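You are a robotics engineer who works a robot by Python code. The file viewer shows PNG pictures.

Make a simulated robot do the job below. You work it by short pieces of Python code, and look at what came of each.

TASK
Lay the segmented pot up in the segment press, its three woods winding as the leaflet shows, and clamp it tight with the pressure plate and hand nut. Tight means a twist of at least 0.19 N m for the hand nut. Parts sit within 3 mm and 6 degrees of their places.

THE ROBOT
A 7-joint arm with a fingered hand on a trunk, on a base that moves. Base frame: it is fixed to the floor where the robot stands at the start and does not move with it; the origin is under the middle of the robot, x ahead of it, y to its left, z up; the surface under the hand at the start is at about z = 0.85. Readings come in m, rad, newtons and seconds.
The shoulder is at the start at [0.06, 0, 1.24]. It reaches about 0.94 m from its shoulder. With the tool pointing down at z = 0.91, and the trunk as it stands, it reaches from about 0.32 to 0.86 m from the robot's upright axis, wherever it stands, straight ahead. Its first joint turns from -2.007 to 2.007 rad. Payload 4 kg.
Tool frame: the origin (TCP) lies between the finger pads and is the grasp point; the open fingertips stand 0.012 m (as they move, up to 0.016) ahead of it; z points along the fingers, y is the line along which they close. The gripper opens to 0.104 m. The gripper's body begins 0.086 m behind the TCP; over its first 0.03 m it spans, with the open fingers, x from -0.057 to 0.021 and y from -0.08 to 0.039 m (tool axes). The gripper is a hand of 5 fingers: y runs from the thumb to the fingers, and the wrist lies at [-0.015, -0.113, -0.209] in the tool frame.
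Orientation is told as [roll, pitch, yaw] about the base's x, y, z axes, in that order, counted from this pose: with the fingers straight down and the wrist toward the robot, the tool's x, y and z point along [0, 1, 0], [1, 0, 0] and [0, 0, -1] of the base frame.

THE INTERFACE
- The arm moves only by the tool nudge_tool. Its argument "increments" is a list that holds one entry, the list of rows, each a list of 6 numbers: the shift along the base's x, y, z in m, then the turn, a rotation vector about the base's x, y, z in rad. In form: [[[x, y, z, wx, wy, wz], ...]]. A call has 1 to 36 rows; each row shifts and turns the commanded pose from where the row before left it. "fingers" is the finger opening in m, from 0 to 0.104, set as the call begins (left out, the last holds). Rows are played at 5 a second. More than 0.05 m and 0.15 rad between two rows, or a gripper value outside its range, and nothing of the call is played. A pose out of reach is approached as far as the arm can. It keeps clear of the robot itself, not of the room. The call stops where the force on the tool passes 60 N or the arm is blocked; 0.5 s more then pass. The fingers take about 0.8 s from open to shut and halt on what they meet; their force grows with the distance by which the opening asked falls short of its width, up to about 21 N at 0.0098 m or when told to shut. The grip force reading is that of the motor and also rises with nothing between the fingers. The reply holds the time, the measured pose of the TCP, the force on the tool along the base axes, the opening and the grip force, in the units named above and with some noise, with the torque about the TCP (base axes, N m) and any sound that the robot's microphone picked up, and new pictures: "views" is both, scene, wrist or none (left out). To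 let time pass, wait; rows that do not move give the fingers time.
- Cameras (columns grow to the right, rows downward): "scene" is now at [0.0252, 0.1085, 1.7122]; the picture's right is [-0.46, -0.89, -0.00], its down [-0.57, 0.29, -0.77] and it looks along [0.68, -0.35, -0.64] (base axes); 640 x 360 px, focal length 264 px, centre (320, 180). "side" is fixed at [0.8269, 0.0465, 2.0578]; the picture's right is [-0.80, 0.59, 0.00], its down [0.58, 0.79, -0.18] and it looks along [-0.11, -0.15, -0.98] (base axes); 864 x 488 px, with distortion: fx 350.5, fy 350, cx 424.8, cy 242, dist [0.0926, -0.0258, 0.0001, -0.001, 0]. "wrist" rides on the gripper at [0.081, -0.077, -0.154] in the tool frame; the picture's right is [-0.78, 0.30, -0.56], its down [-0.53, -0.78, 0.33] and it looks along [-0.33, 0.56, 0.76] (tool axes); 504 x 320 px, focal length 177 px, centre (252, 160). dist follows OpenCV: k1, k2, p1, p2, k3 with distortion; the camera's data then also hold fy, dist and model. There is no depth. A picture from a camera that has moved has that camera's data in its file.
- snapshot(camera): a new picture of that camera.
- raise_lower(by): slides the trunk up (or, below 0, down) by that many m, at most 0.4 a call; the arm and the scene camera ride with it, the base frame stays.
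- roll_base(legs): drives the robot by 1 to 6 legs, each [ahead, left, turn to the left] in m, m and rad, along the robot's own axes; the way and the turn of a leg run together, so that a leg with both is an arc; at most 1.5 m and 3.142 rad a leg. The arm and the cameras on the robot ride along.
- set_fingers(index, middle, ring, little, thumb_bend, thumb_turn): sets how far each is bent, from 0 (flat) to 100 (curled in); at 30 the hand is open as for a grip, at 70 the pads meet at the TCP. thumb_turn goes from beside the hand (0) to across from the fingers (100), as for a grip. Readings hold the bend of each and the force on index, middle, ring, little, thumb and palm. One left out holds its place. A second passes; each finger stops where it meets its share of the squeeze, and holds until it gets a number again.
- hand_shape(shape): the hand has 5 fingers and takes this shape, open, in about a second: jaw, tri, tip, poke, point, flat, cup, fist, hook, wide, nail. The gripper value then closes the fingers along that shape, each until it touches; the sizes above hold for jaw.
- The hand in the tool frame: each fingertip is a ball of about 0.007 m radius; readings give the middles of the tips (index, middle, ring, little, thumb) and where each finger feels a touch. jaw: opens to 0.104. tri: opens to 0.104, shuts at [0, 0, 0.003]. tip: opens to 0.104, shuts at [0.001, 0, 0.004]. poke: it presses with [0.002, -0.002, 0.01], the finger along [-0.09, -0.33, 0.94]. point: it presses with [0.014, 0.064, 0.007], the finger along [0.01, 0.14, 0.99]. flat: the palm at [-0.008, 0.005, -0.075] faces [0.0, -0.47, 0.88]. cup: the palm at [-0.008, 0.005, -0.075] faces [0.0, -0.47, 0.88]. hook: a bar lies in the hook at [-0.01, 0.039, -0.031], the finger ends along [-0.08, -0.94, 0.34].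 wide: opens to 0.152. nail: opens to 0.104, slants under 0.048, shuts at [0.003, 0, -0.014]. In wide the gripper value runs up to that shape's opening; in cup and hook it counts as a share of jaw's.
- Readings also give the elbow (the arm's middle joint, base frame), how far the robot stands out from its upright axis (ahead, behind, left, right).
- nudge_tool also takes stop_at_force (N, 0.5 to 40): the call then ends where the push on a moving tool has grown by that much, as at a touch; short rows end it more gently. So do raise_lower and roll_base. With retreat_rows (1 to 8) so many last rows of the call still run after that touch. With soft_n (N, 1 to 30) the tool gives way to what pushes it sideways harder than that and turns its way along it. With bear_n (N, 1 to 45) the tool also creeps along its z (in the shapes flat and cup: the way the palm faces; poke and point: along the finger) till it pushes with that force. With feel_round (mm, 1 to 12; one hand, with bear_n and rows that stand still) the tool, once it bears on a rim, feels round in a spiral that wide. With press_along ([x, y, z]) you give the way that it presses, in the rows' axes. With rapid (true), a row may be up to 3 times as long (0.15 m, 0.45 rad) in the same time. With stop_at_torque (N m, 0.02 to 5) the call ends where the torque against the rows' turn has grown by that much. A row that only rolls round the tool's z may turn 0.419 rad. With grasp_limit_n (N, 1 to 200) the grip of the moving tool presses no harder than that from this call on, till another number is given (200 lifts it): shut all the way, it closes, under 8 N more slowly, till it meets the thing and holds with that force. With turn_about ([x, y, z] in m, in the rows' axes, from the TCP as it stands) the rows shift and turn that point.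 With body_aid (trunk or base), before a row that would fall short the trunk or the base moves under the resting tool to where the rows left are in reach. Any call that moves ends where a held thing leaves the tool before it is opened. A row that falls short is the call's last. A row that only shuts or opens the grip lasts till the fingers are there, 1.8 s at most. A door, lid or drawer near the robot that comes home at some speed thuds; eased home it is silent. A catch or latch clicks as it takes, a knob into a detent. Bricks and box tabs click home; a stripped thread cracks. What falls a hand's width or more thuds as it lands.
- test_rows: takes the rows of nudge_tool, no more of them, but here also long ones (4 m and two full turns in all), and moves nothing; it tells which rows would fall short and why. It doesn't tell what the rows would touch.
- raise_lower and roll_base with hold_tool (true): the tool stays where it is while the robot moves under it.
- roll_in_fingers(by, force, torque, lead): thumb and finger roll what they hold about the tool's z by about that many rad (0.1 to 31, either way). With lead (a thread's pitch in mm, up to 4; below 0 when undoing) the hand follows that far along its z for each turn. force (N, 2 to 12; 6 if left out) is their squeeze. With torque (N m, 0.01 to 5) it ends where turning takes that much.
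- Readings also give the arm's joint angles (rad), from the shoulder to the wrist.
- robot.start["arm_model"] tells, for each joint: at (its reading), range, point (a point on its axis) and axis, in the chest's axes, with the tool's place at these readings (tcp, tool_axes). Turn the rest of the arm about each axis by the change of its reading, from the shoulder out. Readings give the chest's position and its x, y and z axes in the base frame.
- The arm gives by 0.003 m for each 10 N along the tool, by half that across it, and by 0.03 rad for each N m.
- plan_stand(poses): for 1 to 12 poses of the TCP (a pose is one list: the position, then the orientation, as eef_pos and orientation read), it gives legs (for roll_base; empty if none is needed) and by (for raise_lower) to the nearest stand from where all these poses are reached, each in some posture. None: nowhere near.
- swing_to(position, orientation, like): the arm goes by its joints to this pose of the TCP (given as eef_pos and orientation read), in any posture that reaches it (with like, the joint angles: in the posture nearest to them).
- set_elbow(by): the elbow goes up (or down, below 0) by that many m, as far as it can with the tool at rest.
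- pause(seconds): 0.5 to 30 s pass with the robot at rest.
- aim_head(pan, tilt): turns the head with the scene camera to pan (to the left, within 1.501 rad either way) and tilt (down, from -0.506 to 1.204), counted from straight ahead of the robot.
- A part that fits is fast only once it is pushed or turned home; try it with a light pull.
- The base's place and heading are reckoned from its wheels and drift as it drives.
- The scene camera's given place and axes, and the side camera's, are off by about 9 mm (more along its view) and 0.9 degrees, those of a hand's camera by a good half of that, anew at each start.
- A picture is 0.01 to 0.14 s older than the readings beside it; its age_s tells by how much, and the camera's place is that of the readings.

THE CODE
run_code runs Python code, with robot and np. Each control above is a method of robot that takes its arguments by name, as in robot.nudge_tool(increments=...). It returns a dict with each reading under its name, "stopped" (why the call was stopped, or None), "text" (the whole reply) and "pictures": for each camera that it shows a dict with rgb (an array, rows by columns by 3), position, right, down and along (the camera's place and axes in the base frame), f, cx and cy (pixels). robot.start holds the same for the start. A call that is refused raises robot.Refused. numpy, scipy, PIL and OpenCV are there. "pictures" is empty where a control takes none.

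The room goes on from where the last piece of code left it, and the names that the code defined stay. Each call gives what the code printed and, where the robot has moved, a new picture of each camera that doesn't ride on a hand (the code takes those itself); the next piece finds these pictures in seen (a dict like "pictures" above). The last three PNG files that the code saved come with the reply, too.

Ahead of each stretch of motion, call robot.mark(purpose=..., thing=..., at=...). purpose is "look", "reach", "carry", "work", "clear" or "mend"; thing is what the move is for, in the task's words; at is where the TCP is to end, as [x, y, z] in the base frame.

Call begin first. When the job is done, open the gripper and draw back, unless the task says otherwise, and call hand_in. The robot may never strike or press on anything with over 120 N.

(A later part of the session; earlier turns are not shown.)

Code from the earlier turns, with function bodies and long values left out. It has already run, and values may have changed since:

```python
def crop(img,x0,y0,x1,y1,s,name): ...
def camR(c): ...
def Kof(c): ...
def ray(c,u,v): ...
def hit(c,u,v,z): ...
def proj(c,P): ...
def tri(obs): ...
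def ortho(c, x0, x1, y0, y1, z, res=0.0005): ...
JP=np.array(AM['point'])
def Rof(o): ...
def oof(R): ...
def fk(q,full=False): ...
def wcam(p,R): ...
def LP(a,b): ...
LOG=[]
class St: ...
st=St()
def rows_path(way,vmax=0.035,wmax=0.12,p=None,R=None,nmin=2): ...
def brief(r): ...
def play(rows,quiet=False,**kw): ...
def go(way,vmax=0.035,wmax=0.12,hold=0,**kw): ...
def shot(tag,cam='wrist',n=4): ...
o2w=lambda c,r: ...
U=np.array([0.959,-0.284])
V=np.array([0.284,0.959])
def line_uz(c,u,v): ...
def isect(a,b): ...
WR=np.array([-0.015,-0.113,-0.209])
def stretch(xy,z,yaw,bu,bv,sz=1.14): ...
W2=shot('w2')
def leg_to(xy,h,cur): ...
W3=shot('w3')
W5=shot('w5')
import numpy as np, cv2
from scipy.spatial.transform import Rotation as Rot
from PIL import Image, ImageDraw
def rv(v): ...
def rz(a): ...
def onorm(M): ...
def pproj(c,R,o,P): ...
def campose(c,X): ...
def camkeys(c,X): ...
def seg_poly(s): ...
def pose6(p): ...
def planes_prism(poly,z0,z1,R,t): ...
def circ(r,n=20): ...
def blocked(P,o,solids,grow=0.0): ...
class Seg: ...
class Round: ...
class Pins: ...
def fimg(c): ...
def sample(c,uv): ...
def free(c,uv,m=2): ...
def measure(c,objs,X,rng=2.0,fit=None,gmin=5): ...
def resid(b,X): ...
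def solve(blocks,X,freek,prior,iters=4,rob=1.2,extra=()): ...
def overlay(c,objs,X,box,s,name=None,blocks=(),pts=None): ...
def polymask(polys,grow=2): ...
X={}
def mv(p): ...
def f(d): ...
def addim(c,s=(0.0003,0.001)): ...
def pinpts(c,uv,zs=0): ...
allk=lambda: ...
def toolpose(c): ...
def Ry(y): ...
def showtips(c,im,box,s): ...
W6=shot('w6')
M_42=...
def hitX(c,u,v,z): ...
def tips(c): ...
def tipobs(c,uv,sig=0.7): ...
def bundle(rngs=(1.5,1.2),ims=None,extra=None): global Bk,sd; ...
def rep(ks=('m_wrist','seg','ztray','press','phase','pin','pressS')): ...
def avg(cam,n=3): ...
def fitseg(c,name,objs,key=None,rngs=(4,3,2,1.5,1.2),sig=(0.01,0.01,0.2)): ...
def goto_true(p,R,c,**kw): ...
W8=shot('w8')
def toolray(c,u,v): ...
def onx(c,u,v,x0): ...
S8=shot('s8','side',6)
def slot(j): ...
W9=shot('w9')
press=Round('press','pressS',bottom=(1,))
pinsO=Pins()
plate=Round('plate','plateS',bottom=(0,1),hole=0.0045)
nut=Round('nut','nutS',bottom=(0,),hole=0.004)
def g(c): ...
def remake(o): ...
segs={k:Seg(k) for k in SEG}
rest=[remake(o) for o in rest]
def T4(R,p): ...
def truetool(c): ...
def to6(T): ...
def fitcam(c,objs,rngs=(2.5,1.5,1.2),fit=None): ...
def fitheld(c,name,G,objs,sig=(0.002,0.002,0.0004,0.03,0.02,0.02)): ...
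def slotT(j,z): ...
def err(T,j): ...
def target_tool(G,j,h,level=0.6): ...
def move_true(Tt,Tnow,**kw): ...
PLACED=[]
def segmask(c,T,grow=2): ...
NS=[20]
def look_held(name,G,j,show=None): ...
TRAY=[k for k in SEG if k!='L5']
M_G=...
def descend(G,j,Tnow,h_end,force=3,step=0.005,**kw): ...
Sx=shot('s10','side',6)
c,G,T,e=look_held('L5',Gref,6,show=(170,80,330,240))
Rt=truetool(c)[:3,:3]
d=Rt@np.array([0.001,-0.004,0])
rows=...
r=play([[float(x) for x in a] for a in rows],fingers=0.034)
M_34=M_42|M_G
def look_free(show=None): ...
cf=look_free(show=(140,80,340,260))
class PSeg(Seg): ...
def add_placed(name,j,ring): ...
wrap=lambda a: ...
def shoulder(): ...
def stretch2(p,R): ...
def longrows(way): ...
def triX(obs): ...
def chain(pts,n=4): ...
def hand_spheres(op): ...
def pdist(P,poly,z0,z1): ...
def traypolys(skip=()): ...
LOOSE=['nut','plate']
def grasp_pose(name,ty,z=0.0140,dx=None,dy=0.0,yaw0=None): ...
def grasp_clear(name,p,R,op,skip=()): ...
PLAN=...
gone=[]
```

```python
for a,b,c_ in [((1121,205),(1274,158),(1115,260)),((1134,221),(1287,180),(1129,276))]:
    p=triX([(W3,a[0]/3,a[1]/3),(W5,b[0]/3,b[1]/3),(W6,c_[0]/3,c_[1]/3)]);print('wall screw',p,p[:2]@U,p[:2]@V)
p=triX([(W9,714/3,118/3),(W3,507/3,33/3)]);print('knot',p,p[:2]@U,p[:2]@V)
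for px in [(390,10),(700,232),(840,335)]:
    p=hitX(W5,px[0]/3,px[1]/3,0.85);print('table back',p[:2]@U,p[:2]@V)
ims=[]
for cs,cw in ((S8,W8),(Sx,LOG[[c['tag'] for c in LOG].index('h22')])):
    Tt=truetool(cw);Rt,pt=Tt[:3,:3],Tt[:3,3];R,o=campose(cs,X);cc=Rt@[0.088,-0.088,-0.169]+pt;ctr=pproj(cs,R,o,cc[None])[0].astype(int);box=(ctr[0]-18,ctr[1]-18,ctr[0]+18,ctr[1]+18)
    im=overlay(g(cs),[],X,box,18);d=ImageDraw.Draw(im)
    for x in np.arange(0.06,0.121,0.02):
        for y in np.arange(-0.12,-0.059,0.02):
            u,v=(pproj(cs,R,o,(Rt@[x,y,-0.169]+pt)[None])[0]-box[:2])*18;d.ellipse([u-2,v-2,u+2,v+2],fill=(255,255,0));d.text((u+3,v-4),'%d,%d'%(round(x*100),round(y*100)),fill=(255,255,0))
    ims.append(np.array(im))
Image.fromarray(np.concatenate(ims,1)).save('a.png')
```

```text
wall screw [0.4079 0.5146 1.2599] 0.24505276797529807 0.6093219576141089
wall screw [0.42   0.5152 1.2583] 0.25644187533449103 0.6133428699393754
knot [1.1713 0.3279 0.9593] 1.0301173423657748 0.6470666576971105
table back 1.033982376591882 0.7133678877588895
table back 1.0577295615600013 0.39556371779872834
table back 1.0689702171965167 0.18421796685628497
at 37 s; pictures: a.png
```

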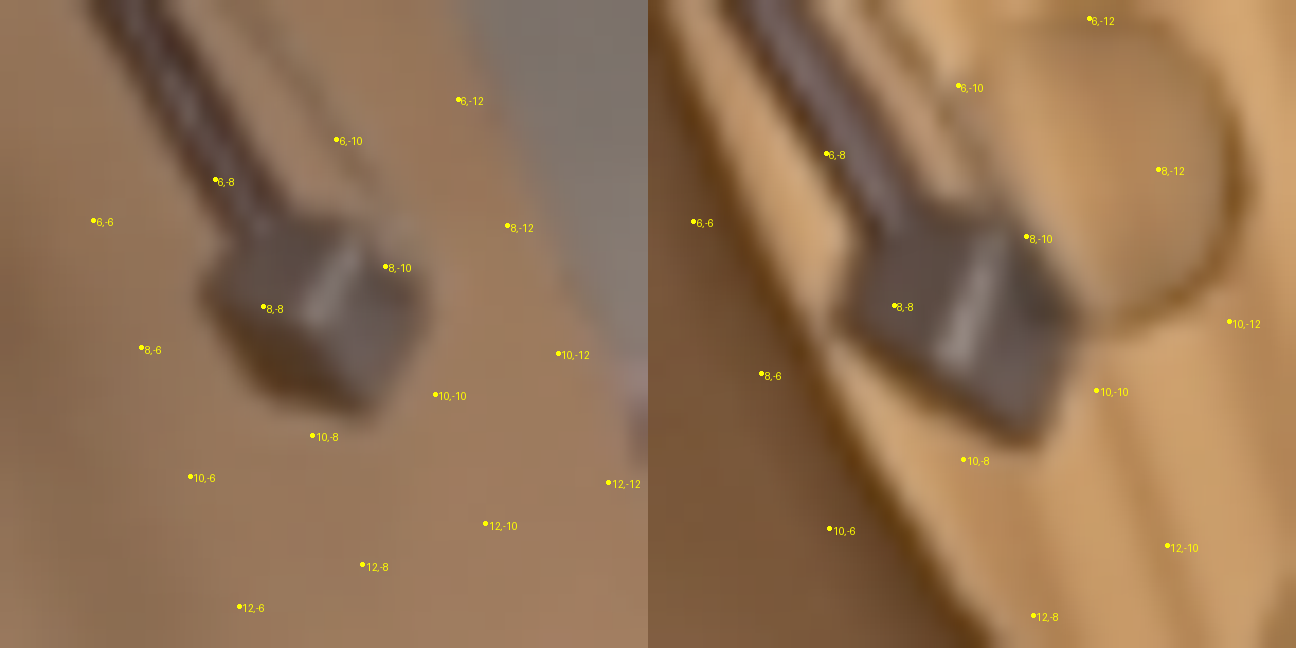

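```python
OP=0.034
def objs_now(): return [press,pinsO]+list(PLACED)+[segs[k] for k in TRAY]+[o for o in (plate,nut) if o.name in LOOSE]
def look_free(show=None):
    NS[0]+=1;c=shot('f%d'%NS[0]);addim(c,(0.0008,0.002));c['mask']=M_34;c['objs']=objs_now()
    fitcam(c,c['objs'])
    if show: overlay(c,c['objs'],X,show,6,'a.png')
    return c
def yaw_way(pts):
    """pts: (position, yaw); long turns are split so that they go the way given"""
    out=[];p0_,y0=st.true[:3,3],st.yaw
    for p,y in pts:
        n=max(1,int(np.ceil(abs(y-y0)/1.5)))
        for i in range(1,n+1): out.append((p0_+(p-p0_)*i/n,y0+(y-y0)*i/n))
        p0_,y0=p,y
    return out
def press_clear(p,R,G=None,op=0.023):
    S_=np.concatenate(list(hand_spheres(op).values()));P=S_[:,:3]@R.T+p;rad=S_[:,3]
    if G is not None:
        pl=seg_poly(X['seg']);E=np.concatenate([chain(np.c_[np.r_[pl,pl[:1]],np.zeros(5)],10),np.c_[np.linspace(-.03,.03,9),np.zeros((9,2))]])
        P=np.r_[P,(E@G[:3,:3].T+G[:3,3])@R.T+p];rad=np.r_[rad,np.zeros(len(E))]
    Cn=pinsO.centres(X);top=Cn[:,2]+np.r_[[0.0545]*12,0.099];rr=np.r_[[0.003]*12,0.004]
    dxy=np.linalg.norm(P[:,None,:2]-Cn[None,:,:2],axis=2);dz=np.maximum(P[:,None,2]-(top-rr)[None],0)
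    return (np.hypot(dxy,dz)-rr[None]-rad[:,None]).min()
def travel(pts,Rend=None,G=None,op=0.023,vmax=0.04,wmax=0.14,minclear=0.004,pre=(),**kw):
    """smooth path through true poses; pts = [(p,yaw),...]"""
    w=yaw_way(pts);Tn=st.true;way=[(p,Ry(y)) for p,y in w]
    if Rend is not None: way[-1]=(way[-1][0],Rend)
    rows=rows_path(way,vmax,wmax,p=Tn[:3,3],R=Tn[:3,:3])
    p,R=Tn[:3,3].copy(),Tn[:3,:3];cl=[];wall=0
    for x in rows:
        for k in range(3):
            p=p+np.array(x[:3])/3;R=rv(np.array(x[3:])/3)@R;cl.append(press_clear(p,R,G,op))
            wall=max(wall,max((p+R@q)[:2]@U for q in ([0.103,-0.09,-0.169],[0.09,-0.106,-0.169],[0,0.066,-0.03],[-0.015,-0.16,-0.21])))
    t=robot.test_rows(increments=[rows])['text'].split('\nfingertips')[0]
    print('  rows',len(rows),'press clearance %.1f mm'%(min(cl)*1000),'max u %.3f'%wall,t)
    assert min(cl)>=min(minclear,cl[0]-0.0005) and wall<1.018 and t.startswith('every row'),'path refused'
    r=play(rows,**kw);st.yaw=pts[-1][1];return r
def settrue(c): st.true=truetool(c);st.yaw=st.yaw+wrap(oof(st.true[:3,:3])[2]-st.yaw)
WOOD={'L':'light segment','D':'dark segment','R':'red segment'}
def away(p,d):
    v=p[:2]-X['press'][:2];return d*v/np.linalg.norm(v)
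def reach(name,ty,yaw0=None,dx=None,dy=0.0,z=0.0140,tilt=0.0):
    p,R,y=grasp_pose(name,ty,z,dx,dy,yaw0);st.gp=dict(name=name,ty=ty,z=z,dx=dx,dy=dy,yaw0=y,tilt=tilt)
    robot.mark(purpose='reach',thing=WOOD[name[0]],at=[float(v) for v in p])
    p0_=st.true[:3,3];dv=p[:2]-p0_[:2];L=np.linalg.norm(dv);dv/=L;dyaw=y-st.yaw
    f1=min(0.5,0.10/L)
    pts=[(np.r_[p0_[:2]+dv*L*f1,p0_[2]+0.002],st.yaw+dyaw*f1*0.8),(np.r_[p[:2]-dv*0.02,0.945],y-dyaw*0.05),(np.r_[p[:2],0.915],y)]
    r=travel(pts,Rend=R@rv([0,tilt,0]),op=OP,fingers=OP)
    return check_seg()
def check_seg():
    name=st.gp['name'];NS[0]+=1;c=shot('p%d'%NS[0]);addim(c,(0.0008,0.002));c['mask']=M_34;c['objs']=objs_now()
    fitcam(c,c['objs'],fit=[o.name for o in c['objs'] if o.name!=name]);settrue(c);old=X[name].copy()
    B,s,e=fitseg(c,name,c['objs'],rngs=(3,2,1.5,1.2),sig=(0.004,0.004,0.08));nh=sum(len(b['pt'])//2 for b in B if b.get('hole'));ne=sum(len(b['pt']) for b in B if not b.get('hole'))
    print('  ',name,'moved mm/deg',np.round((X[name]-old)*[1000,1000,57.3],1),'res %.2f'%e,'holes',nh,'edge pts',ne,'cam corr',np.round(X['n_'+c['tag']]*1000,1),'tool-cmd',np.round((st.true[:3,3]-st.p)*1000,1))
    overlay(g(c),c['objs'],X,(180,120,320,250),7,'a.png');st.c=c
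    return nh>=1 and e<0.25 and np.linalg.norm((X[name]-old)[:2])<0.0025
def grab(force=10):
    k=st.gp;name=k['name'];p,R,y=grasp_pose(name,k['ty'],k['z'],k['dx'],k['dy'],k['yaw0']);R=R@rv([0,k['tilt'],0])
    print('   clearance',grasp_clear(name,p,R,OP));Tn=st.true;d=p-Tn[:3,3];w=Rot.from_matrix(R@Tn[:3,:3].T).as_rotvec()
    rows=[[d[0]*.6,d[1]*.6,d[2]*.2,*(w*.6)],[d[0]*.4,d[1]*.4,d[2]*.25,*(w*.4)],[0,0,d[2]*.25,0,0,0],[0,0,d[2]*.2,0,0,0],[0,0,d[2]*.1,0,0,0]]
    r=play([[float(v) for v in x] for x in rows],stop_at_force=5)
    if r['stopped'] or max(r['finger forces'])>2: 
        c=look_free(show=(180,120,340,260));settrue(c);print('   not down?',st.true[:3,3]-p);return False
    return close(force)
def close(force=10):
    name=st.gp['name']
    r=play([[0.]*6],fingers=0.0,grasp_limit_n=force);print('   touch',r.get('touch'))
    NS[0]+=1;c=shot('g%d'%NS[0]);addim(c,(0.0008,0.002));c['mask']=M_G;c['objs']=objs_now()
    fitcam(c,c['objs'],fit=[o.name for o in c['objs'] if o.name!=name]);settrue(c)
    Gq=np.linalg.inv(st.true)@T4(*segs[name].pose(X));sh=st.true[:3,:3]@[0,-0.0013-Gq[1,3],0];X[name][:2]+=sh[:2]
    B,s,e=fitseg(c,name,c['objs'],rngs=(3,2,1.5,1.2),sig=(0.004,0.004,0.08));nh=sum(len(b['pt'])//2 for b in B if b.get('hole'))
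    st.G=np.linalg.inv(st.true)@T4(*segs[name].pose(X));st.c=c
    print('   in hand',np.round(st.G[:3,3]*1000,1),'turn',np.round(np.degrees(np.arctan2(st.G[1,0],abs(st.G[0,0]))),1),'res %.2f'%e,'holes',nh)
    overlay(g(c),c['objs'],X,(200,140,300,230),10,'b.png');f=r['finger forces']
    return nh>=1 and e<0.3 and min(f[0],f[1])>1.5 and f[4]>5 and 0.016<r['gripper_width']<0.027
st.yaw=oof(st.R)[2];settrue(cf)
ok=reach('R4','B',dy=0.0015);print(ok)
```

```text
rows 12 press clearance 14.3 mm max u 0.888 every row is in reach
t 40.6 pos [0.7831, -0.0892, 0.9141] ori [0.009, 0.001, -0.125] F [-0.1, 0.6, -0.5] T [-0.02, 0.04, -0.03] w 0.0352 gf 0.0 ff [0.0, 0.0, 0.0, 0.1, 0.1, 0.1] stop None
   R4 moved mm/deg [ 0.7 -0.2 -0.4] res 0.08 holes 1 edge pts 84 cam corr [-0.3  0.1 -0.1 -3.9 -2.9 -0.3] tool-cmd [0.1 0.1 1.2]
True
at 41 s; pictures: scene, side, a.png
```

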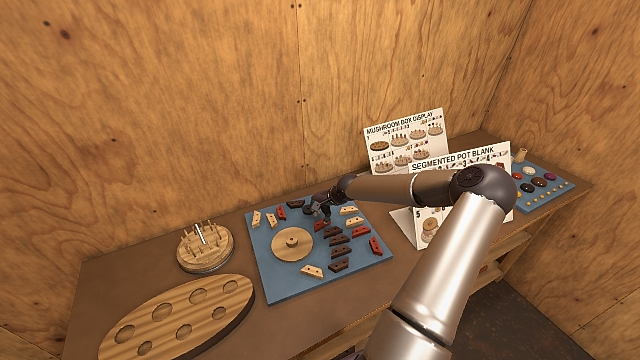

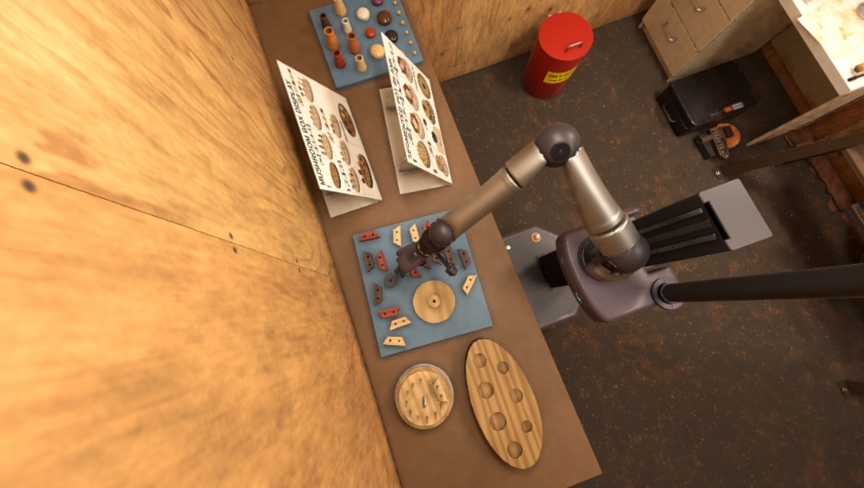

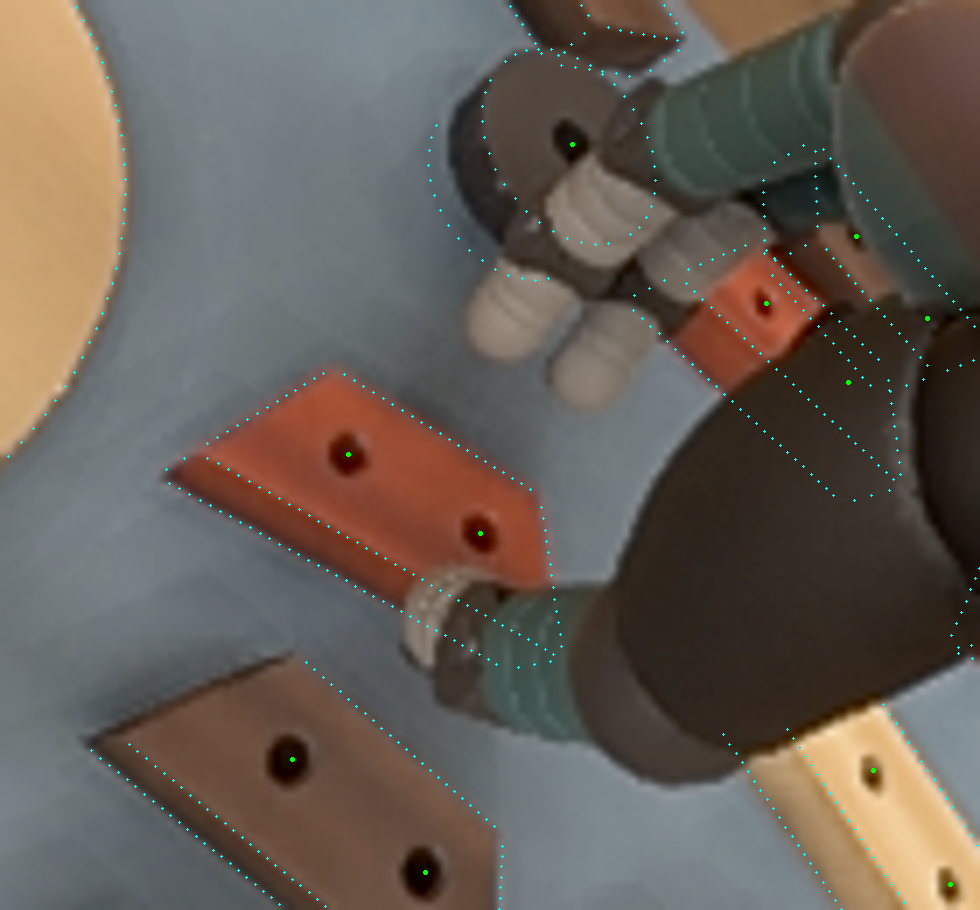

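```python
ok=grab();print(ok)
```

```text
clearance {'thumb-D3': np.float64(-1.2)}
t 42.4 pos [0.7827, -0.0914, 0.8826] ori [-0.004, -0.002, -0.123] F [-0.3, -0.5, 0.0] T [-0.01, -0.05, 0.01] w 0.0351 gf 0.1 ff [0.0, 0.0, 0.1, 0.0, 0.0, 0.0] stop None
t 44.2 pos [0.7827, -0.0915, 0.8825] ori [-0.006, -0.002, -0.123] F [0.6, 0.6, 0.6] T [-0.01, -0.03, -0.01] w 0.0214 gf 9.9 ff [4.7, 4.3, 0.1, 0.0, 9.0, 0.0] stop None
   touch [[0.0091, 0.0135, 0.0042], [-0.0083, 0.0131, 0.0038], None, None, [-0.0002, -0.0122, 0.0027]]
   in hand [ 4.4  0.1 14.4] turn 0.8 res 0.23 holes 2
True
at 44 s; pictures: scene, side, b.png
```

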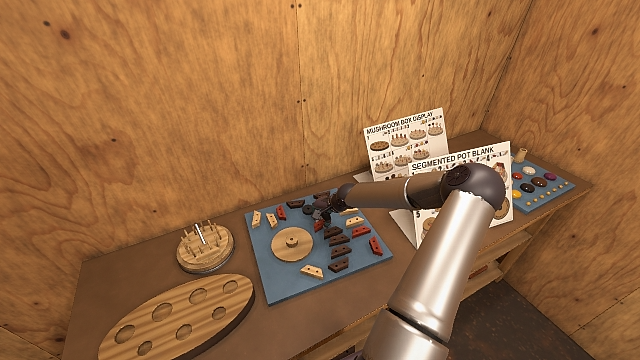

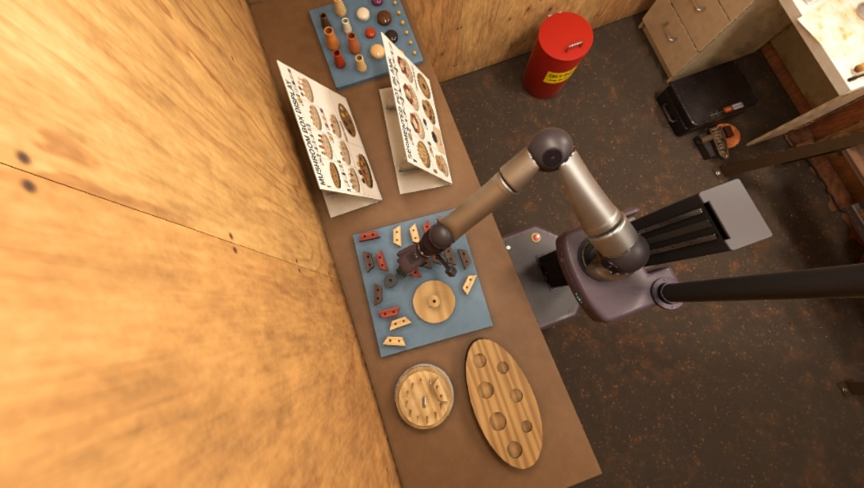

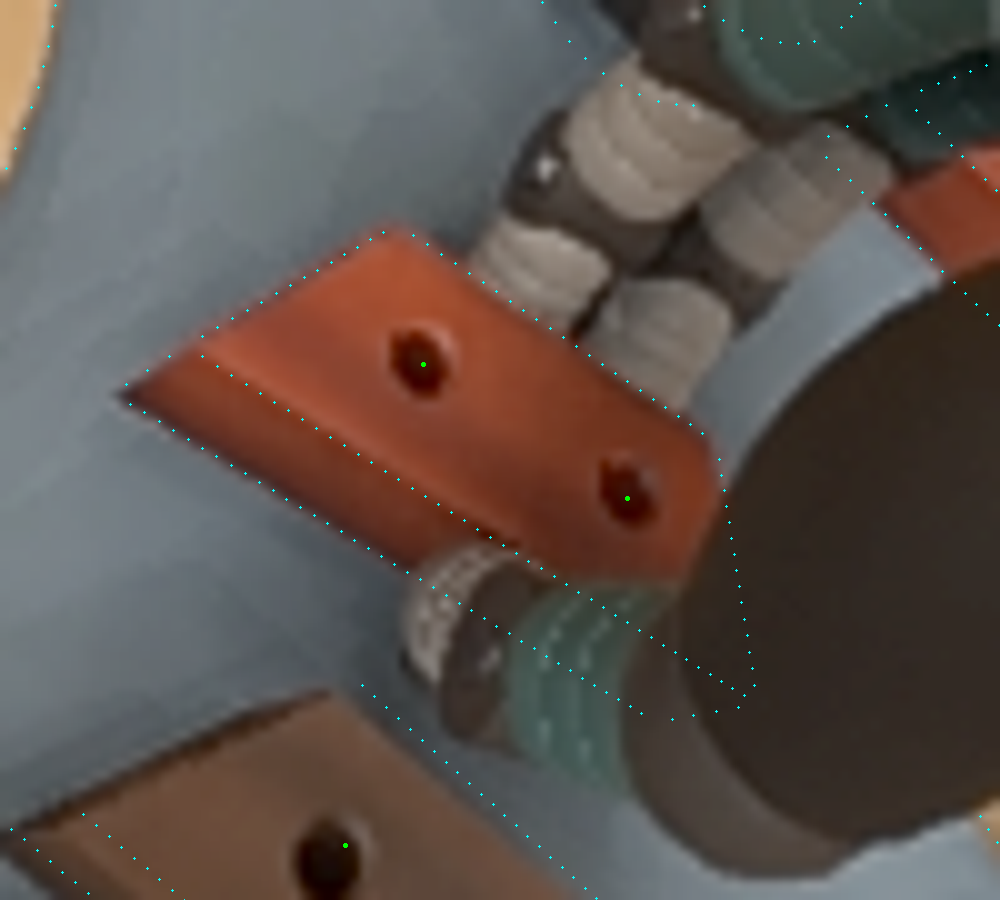

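```python
def lean_of(ty): return np.radians(1.0)*(1 if ty=='A' else -1)
def target_tool(G,j,h,lean=0.0):
    """tool pose that puts the held segment's underside h over the press's top at slot j; the hand leans off the rod"""
    S_=slotT(j,X['press'][2]+h);R=(S_@np.linalg.inv(G))[:3,:3];R=R@rv([lean,0,0])
    return T4(R,S_[:3,3]-R@G[:3,3])
def look_held(name,G,j,show=None):
    NS[0]+=1;c=shot('h%d'%NS[0]);addim(c,(0.0008,0.002))
    c['mask']=M_G|segmask(c,truetool(c)@G,3);c['objs']=objs_now()
    B0=fitcam(c,c['objs']);settrue(c);ch=dict(c);ch['mask']=M_G
    G2,T,B,s=fitheld(ch,name,G,[]);e=err(T,j);st.c=c;st.res=np.median(np.abs(np.concatenate([resid(b,X) for b in B])));st.nh=sum(len(b['pt'])//2 for b in B if b.get('hole'))
    rp=np.median(np.abs(np.concatenate([resid(b,X) for b in B0 if b['ob'].name=='pins'])));st.rp=rp
    print('  cam corr',np.round(X['n_'+c['tag']]*1000,1),'in hand',np.round(G2[:3,3]*1000,1),'holes seen',st.nh,'res %.2f pins %.2f'%(st.res,rp),'tool-cmd',np.round((st.true[:3,3]-st.p)*1000,1))
    if show: overlay(g(c),[press,pinsO,Seg(name,'H')]+list(PLACED),X,show,6,'c.png')
    return c,G2,T,e
def carry(j,ring,h=0.068):
    name,ty=st.gp['name'],st.gp['ty'];TRAY.remove(name);st.j,st.ring=j,ring
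    Tt=target_tool(st.G,j,h,lean_of(ty));p=Tt[:3,3];y=oof(Tt[:3,:3])[2];p0_=st.true[:3,3];y0=st.yaw
    robot.mark(purpose='carry',thing=WOOD[name[0]],at=[float(p[0]),float(p[1]),float(p[2]-h+max(0.013,0.018*ring))])
    last=None
    for zt,back in [(0.008,0.035),(0.018,0.035),(0.028,0.03),(0.04,0.025),(0.046,0.015),(0.048,0.006)]:
        dv=p[:2]-p0_[:2];L=np.linalg.norm(dv);dv/=L;f=min(0.6,0.11/L)
        pts=[(p0_+[0,0,0.024],y0),(np.r_[p0_[:2]+dv*0.025,p0_[2]+0.055],y0+(y-y0)*0.1),(np.r_[p[:2]-dv*L*f,p[2]+zt],y-(y-y0)*0.25),(np.r_[p[:2]-dv*back,p[2]+zt],y),(p,y)]
        w=yaw_way(pts);Tn=st.true;way=[(q,Ry(a)) for q,a in w];way[-1]=(p,Tt[:3,:3]);rows=rows_path(way,0.04,0.14,p=Tn[:3,3],R=Tn[:3,:3])
        q,R=Tn[:3,3].copy(),Tn[:3,:3];cl=[]
        for x in rows:
            for k in range(3): q=q+np.array(x[:3])/3;R=rv(np.array(x[3:])/3)@R;cl.append(press_clear(q,R,st.G))
        if min(cl)>=min(0.007,cl[-1]-0.0003): break
    r=travel(pts,Rend=Tt[:3,:3],G=st.G,minclear=min(0.005,cl[-1]-0.0005))
    c,G2,T,e=look_held(name,st.G,j,show=(150,90,340,250));st.G2=G2
    return st.nh>=1 and st.res<0.3 and st.rp<0.35 and e<0.006 and np.linalg.norm(G2[:3,3]-st.G[:3,3])<0.002
def insert(force=7):
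    name,ty=st.gp['name'],st.gp['ty'];G=st.G2.copy();Gl=st.G2.copy();Gl[:3,:3]=st.G[:3,:3]
    # tilt: halfway between the one at the grip and the one seen now
    dR=Rot.from_matrix(st.G[:3,:3].T@G[:3,:3]).as_rotvec();G[:3,:3]=st.G[:3,:3]@rv(dR*[0.5,0.5,1])
    h_end=[0.013,0.0175,0.0355][st.ring];Tn=st.true;T1=target_tool(G,st.j,0.058,lean_of(ty));d=T1[:3,3]-Tn[:3,3];w=Rot.from_matrix(T1[:3,:3]@Tn[:3,:3].T).as_rotvec()
    rows=[[d[0]*.6,d[1]*.6,d[2]*.4,*(w*.6)],[d[0]*.4,d[1]*.4,d[2]*.6,*(w*.4)]]+[[0,0,-0.003,0,0,0]]*3;n=int(np.ceil((0.049-h_end)/0.005));rows+=[[0,0,-(0.049-h_end)/n,0,0,0]]*n
    r=play([[float(x) for x in a] for a in rows],stop_at_force=force)
    c,G2,T,e=look_held(name,st.G2,st.j,show=(150,90,340,250));st.h=T[2,3]-X['press'][2]
    if max(r['finger forces'][2:4])>0.5: print('   touch',r.get('touch'))
    return st.h<h_end+0.0025 and e<0.002
def release(zup=None):
    name,ty=st.gp['name'],st.gp['ty'];Rt=st.true[:3,:3];p=st.true[:3,3];zup=zup or (0.985 if ty=='B' else 1.006)
    robot.mark(purpose='clear',thing=WOOD[name[0]],at=[float(p[0]),float(p[1]),zup])
    d=Rt@np.array([0,-0.0028 if ty=='B' else 0.0022,0]);H=zup-p[2]-0.004;n=int(np.ceil(H/0.03))+1;wz=np.r_[0.5,np.ones(n-1)];wz/=wz.sum()
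    rows=[[d[0],d[1],0.0005,0,0,0],[0,0,0.0035,0,0,0]]+[[0,0,H*a,0,0,0] for a in wz]
    r=play([[float(x) for x in a] for a in rows],fingers=OP)
    add_placed(name,st.j,st.ring);c=look_free();settrue(c);st.c=c;k='P'+name;old=X[k].copy()
    B,s,e=fitseg(c,name,c['objs'],k,rngs=(2.5,1.5),sig=(0.0005,0.0005,0.004,0.01,0.02,0.02));print('   placed off mm/deg',np.round((X[k]-old)*([1000]*3+[57.3]*3),1),'res %.2f'%e,'pts',sum(len(b['pt']) for b in B));dz=X[k][2]-old[2];X[k]=old
    overlay(g(c),c['objs'],X,(140,90,340,270),6,'c.png')
    return abs(dz)<0.0015 and e<0.35
print(lean_of('B'),rv([lean_of('B'),0,0])@[0,0.045,-0.04])
ok=carry(4,0);print(ok)
```

```text
-0.017453292519943295 [ 0.      0.0443 -0.0408]
  rows 14 press clearance 8.9 mm max u 0.883 every row is in reach
t 48.4 pos [0.9704, 0.3039, 0.9689] ori [-0.007, -0.019, -1.228] F [-0.4, -0.1, -0.1] T [-0.02, -0.01, -0.01] w 0.0219 gf 10.2 ff [4.3, 4.8, 0.0, 0.1, 9.2, 0.0] stop None
  holes off (along,out) mm [[-1.71, 0.14], [-1.7, -0.42]] bottom over base 66.7 yaw 1.15 tilt [-0.6   0.66]
  cam corr [0.8 1.8 0.6 1.  0.6 2.2] in hand [ 4.1 -0.5 14.4] holes seen 2 res 0.14 pins 0.18 tool-cmd [-1.4 -1.8  0.4]
True
at 48 s; pictures: scene, side, c.png
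```

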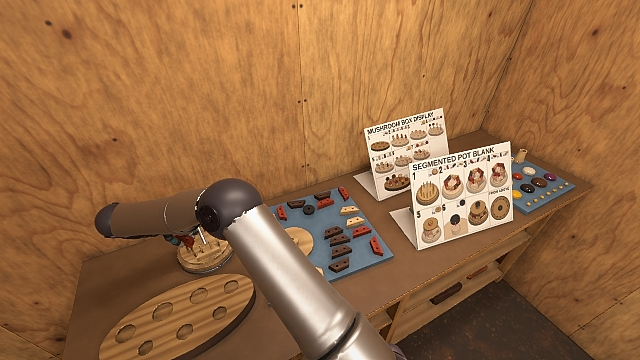

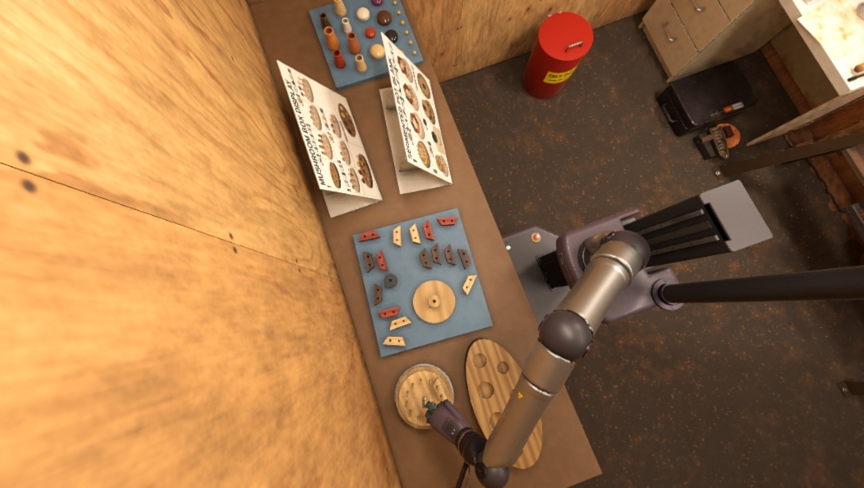

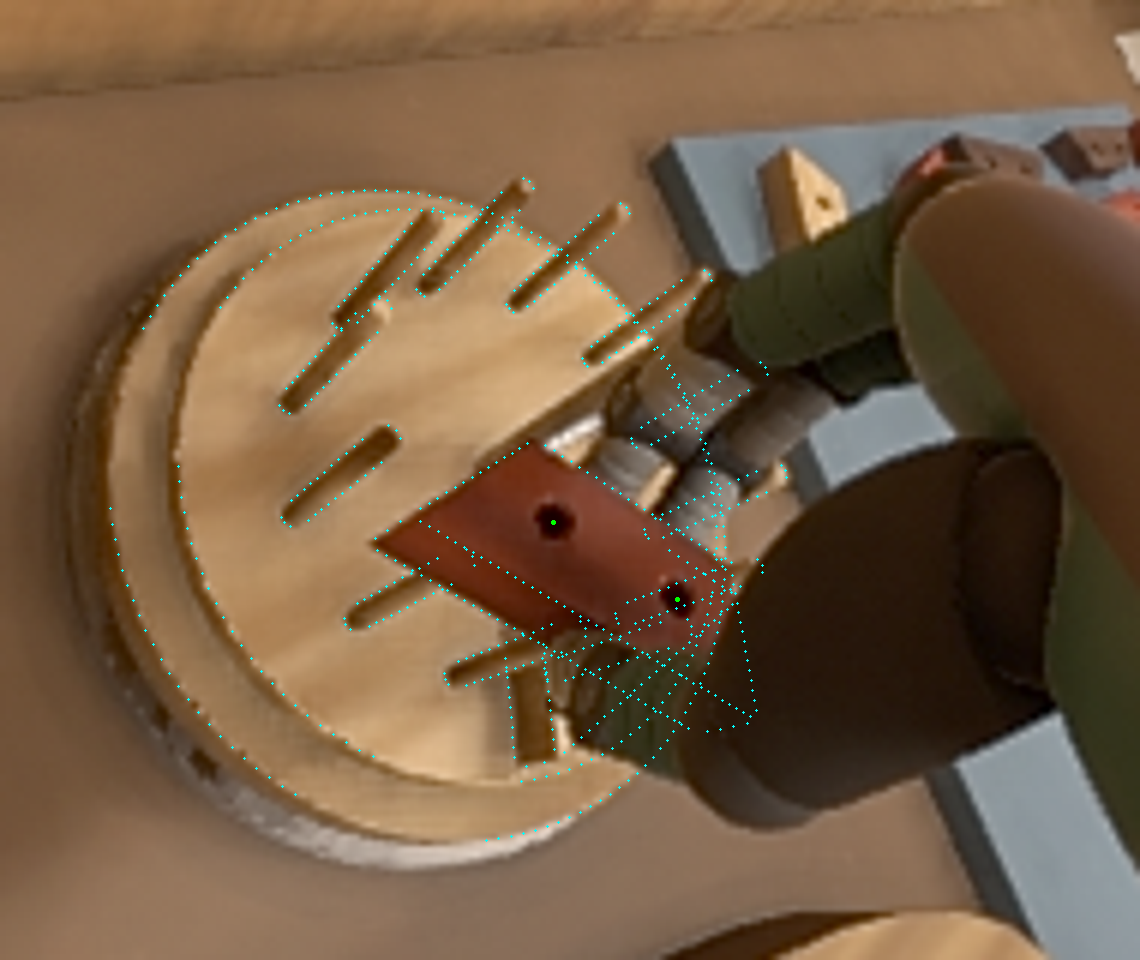

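```python
ok=insert();print(ok)
if ok:
    Image.open('c.png').save('b.png');print(release())
```

```text
t 51.5 pos [0.9732, 0.3055, 0.9157] ori [0.004, -0.022, -1.249] F [-2.6, 1.4, 0.6] T [0.07, 0.05, 0.01] w 0.0219 gf 9.9 ff [4.2, 4.2, 0.1, 0.0, 10.5, 0.1] stop None
  holes off (along,out) mm [[-0.2, -0.49], [-0.19, -0.25]] bottom over base 14.8 yaw -0.49 tilt [-0.35  1.18]
  cam corr [ 0.8  1.3  0.3  1.7 -0.9  0.9] in hand [ 3.9 -0.6 14.3] holes seen 2 res 0.17 pins 0.18 tool-cmd [-1.3 -2.3  2.2]
True
t 53.3 pos [0.9699, 0.3077, 0.9843] ori [0.004, -0.022, -1.249] F [1.2, 0.0, 0.7] T [0.03, 0.04, 0.01] w 0.035 gf 0.0 ff [0.0, 0.0, 0.0, 0.1, 0.1, 0.0] stop None
   placed off mm/deg [ 0.  -0.2 -0.1  0.2 -0.1  0.2] res 0.08 pts 86
True
at 53 s; pictures: scene, side, b.png, c.png
```

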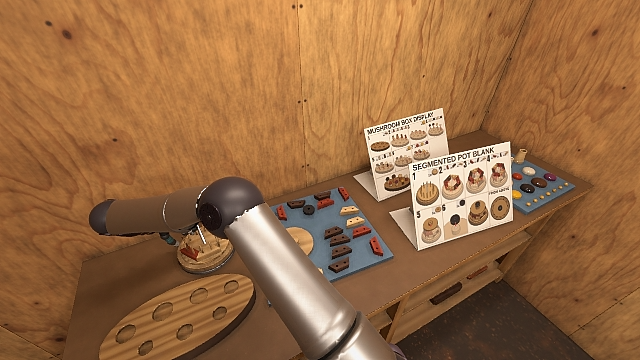

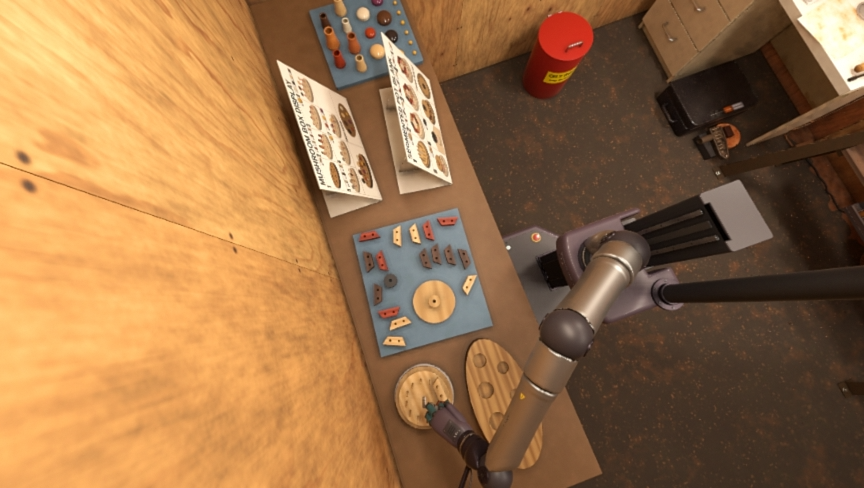

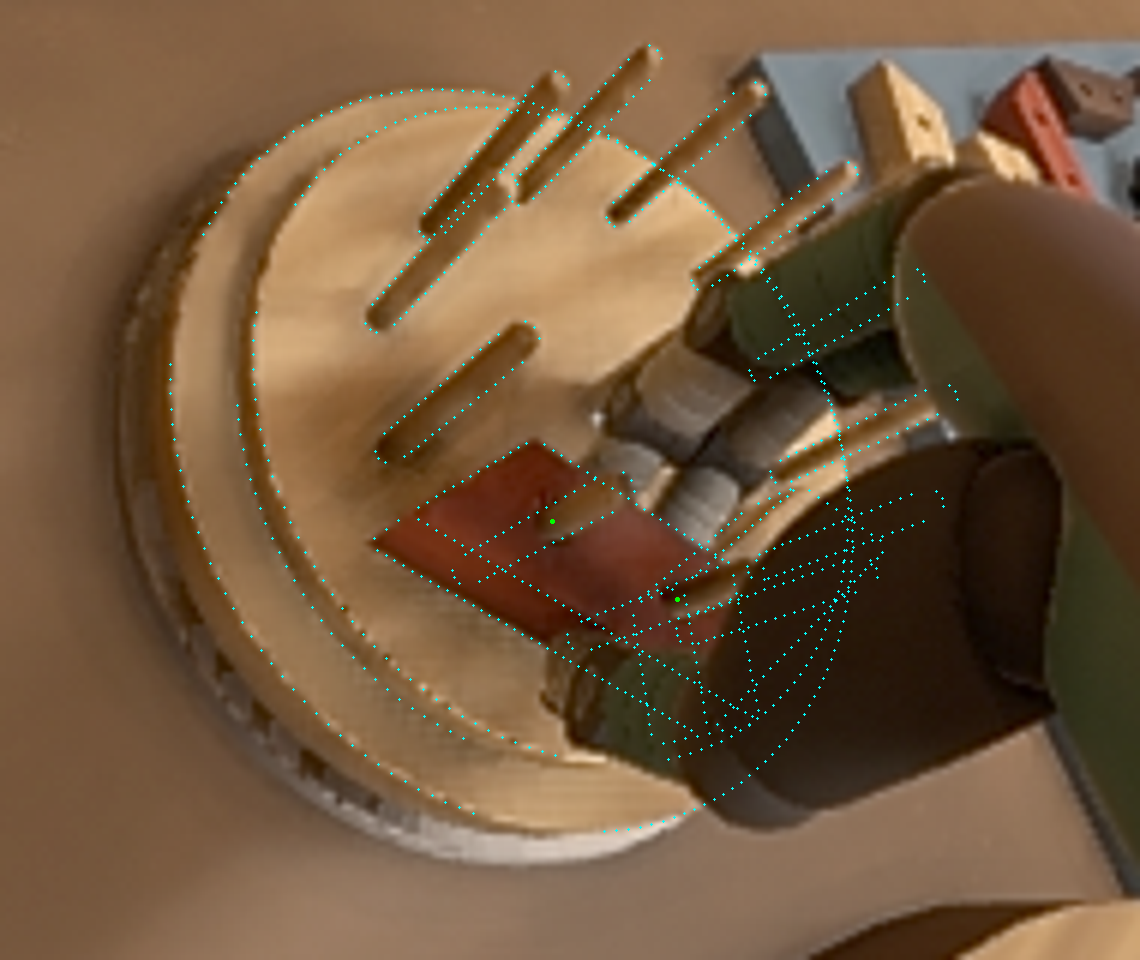

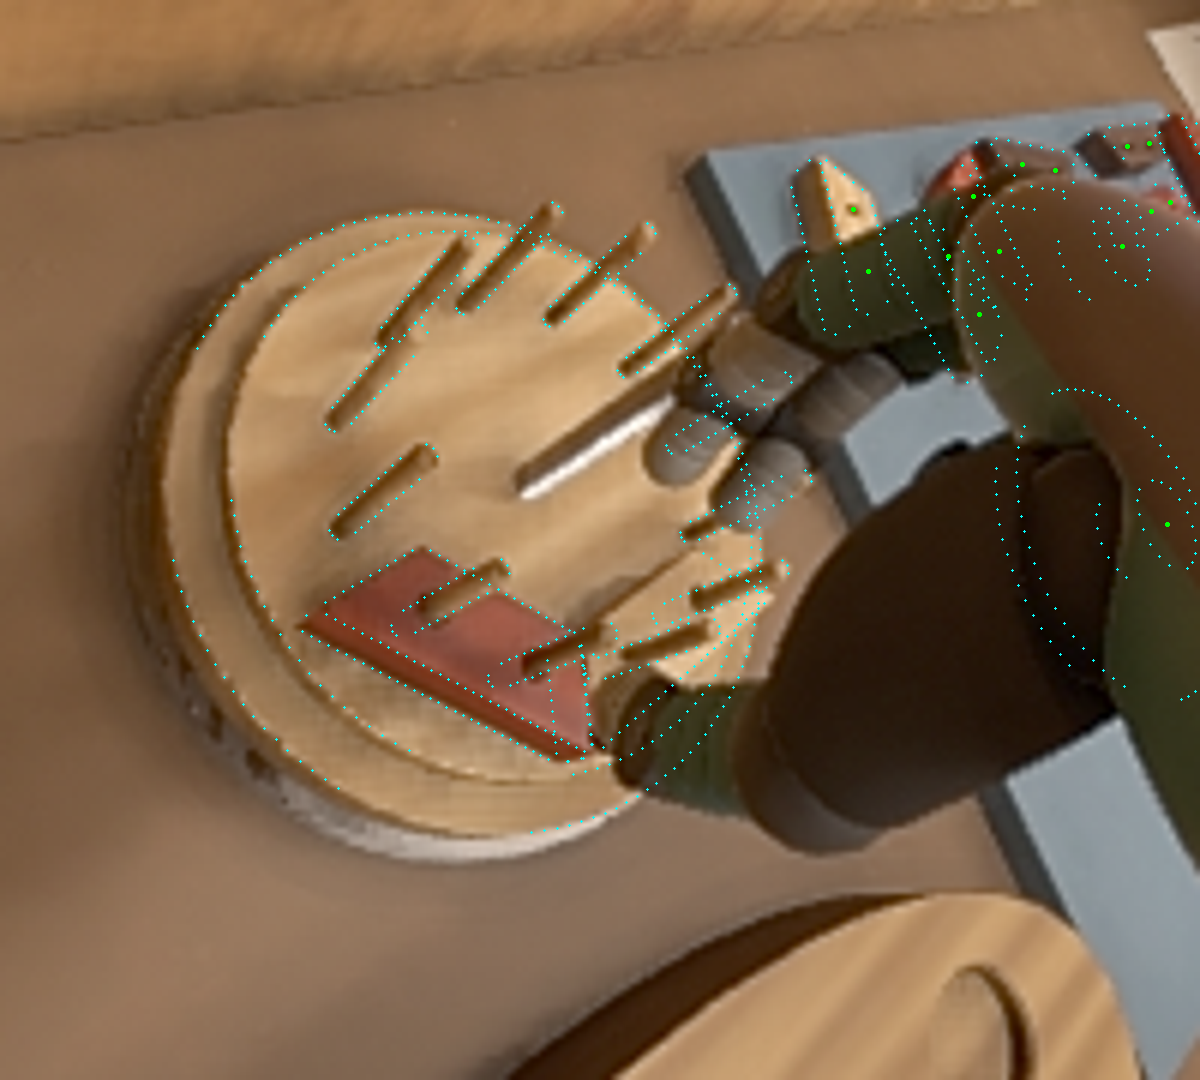

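```python
def path_clear(pts,Rend,G,op):
    w=yaw_way(pts);Tn=st.true;way=[(q,Ry(a)) for q,a in w];way[-1]=(way[-1][0],Rend);rows=rows_path(way,0.04,0.14,p=Tn[:3,3],R=Tn[:3,:3])
    q,R=Tn[:3,3].copy(),Tn[:3,:3];cl=[]
    for x in rows:
        for k in range(3): q=q+np.array(x[:3])/3;R=rv(np.array(x[3:])/3)@R;cl.append(press_clear(q,R,G,op))
    return cl
def reach(name,ty,yaw0=None,dx=None,dy=0.0,z=0.0140,tilt=0.0):
    p,R,y=grasp_pose(name,ty,z,dx,dy,yaw0);st.gp=dict(name=name,ty=ty,z=z,dx=dx,dy=dy,yaw0=y,tilt=tilt);R=R@rv([0,tilt,0])
    robot.mark(purpose='reach',thing=WOOD[name[0]],at=[float(v) for v in p])
    p0_=st.true[:3,3];dv=p[:2]-p0_[:2];L=np.linalg.norm(dv);dv/=L;dyaw=y-st.yaw;f1=min(0.6,0.13/L)
    for up,f0 in [(0.0,0.04),(0.01,0.04),(0.02,0.03),(0.026,0.015),(0.028,0.005)]:
        pts=[(np.r_[p0_[:2]+dv*f0,p0_[2]+up],st.yaw+dyaw*f0/L*0.7),(np.r_[p0_[:2]+dv*L*f1,p0_[2]+up],st.yaw+dyaw*f1*0.9),(np.r_[p[:2]-dv*0.018,0.945],y-dyaw*0.04),(np.r_[p[:2],0.915],y)]
        cl=path_clear(pts,R,None,OP)
        if min(cl)>=min(0.008,cl[0]-0.0003): break
    r=travel(pts,Rend=R,op=OP,fingers=OP);print('  elbow',r['elbow'],'joints',r['joint angles'])
    return check_seg()
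ok=reach('R6','A')
if ok: ok=grab()
print(ok)
```

```text
rows 17 press clearance 8.8 mm max u 0.877 every row is in reach
t 57.9 pos [0.5946, -0.1515, 0.9139] ori [-0.004, 0.004, -2.14] F [-0.8, -0.3, 0.6] T [0.0, 0.01, -0.01] w 0.035 gf 0.1 ff [0.0, 0.1, 0.1, 0.0, 0.0, 0.0] stop None
  elbow [0.4755, 0.0694, 1.408] joints [0.562, 0.689, 0.148, 1.847, -1.087, 0.848, 2.255]
   R6 moved mm/deg [ 0.2  0.4 -0.5] res 0.13 holes 1 edge pts 83 cam corr [ 1.3 -0.5 -0.4 -0.2 -7.2 -0.2] tool-cmd [-0.1 -1.7  0.2]
   clearance {}
t 59.7 pos [0.591, -0.1519, 0.8844] ori [-0.006, -0.006, -2.157] F [-0.8, 0.2, -0.2] T [-0.01, -0.02, -0.02] w 0.035 gf 0.1 ff [0.0, 0.0, 0.0, 0.0, 0.1, 0.1] stop None
t 61.4 pos [0.5909, -0.1516, 0.8839] ori [-0.006, -0.006, -2.157] F [-0.6, -1.2, 0.4] T [-0.02, 0.01, 0.03] w 0.0211 gf 9.8 ff [4.8, 4.6, 0.1, 0.1, 9.2, 0.0] stop None
   touch [[0.0077, 0.0134, 0.0044], [-0.0093, 0.0124, 0.0036], None, None, [-0.0003, -0.012, 0.0035]]
   in hand [-5.1 -0.6 14.5] turn -0.7 res 0.16 holes 1
True
at 61 s; pictures: scene, side, a.png, b.png
```

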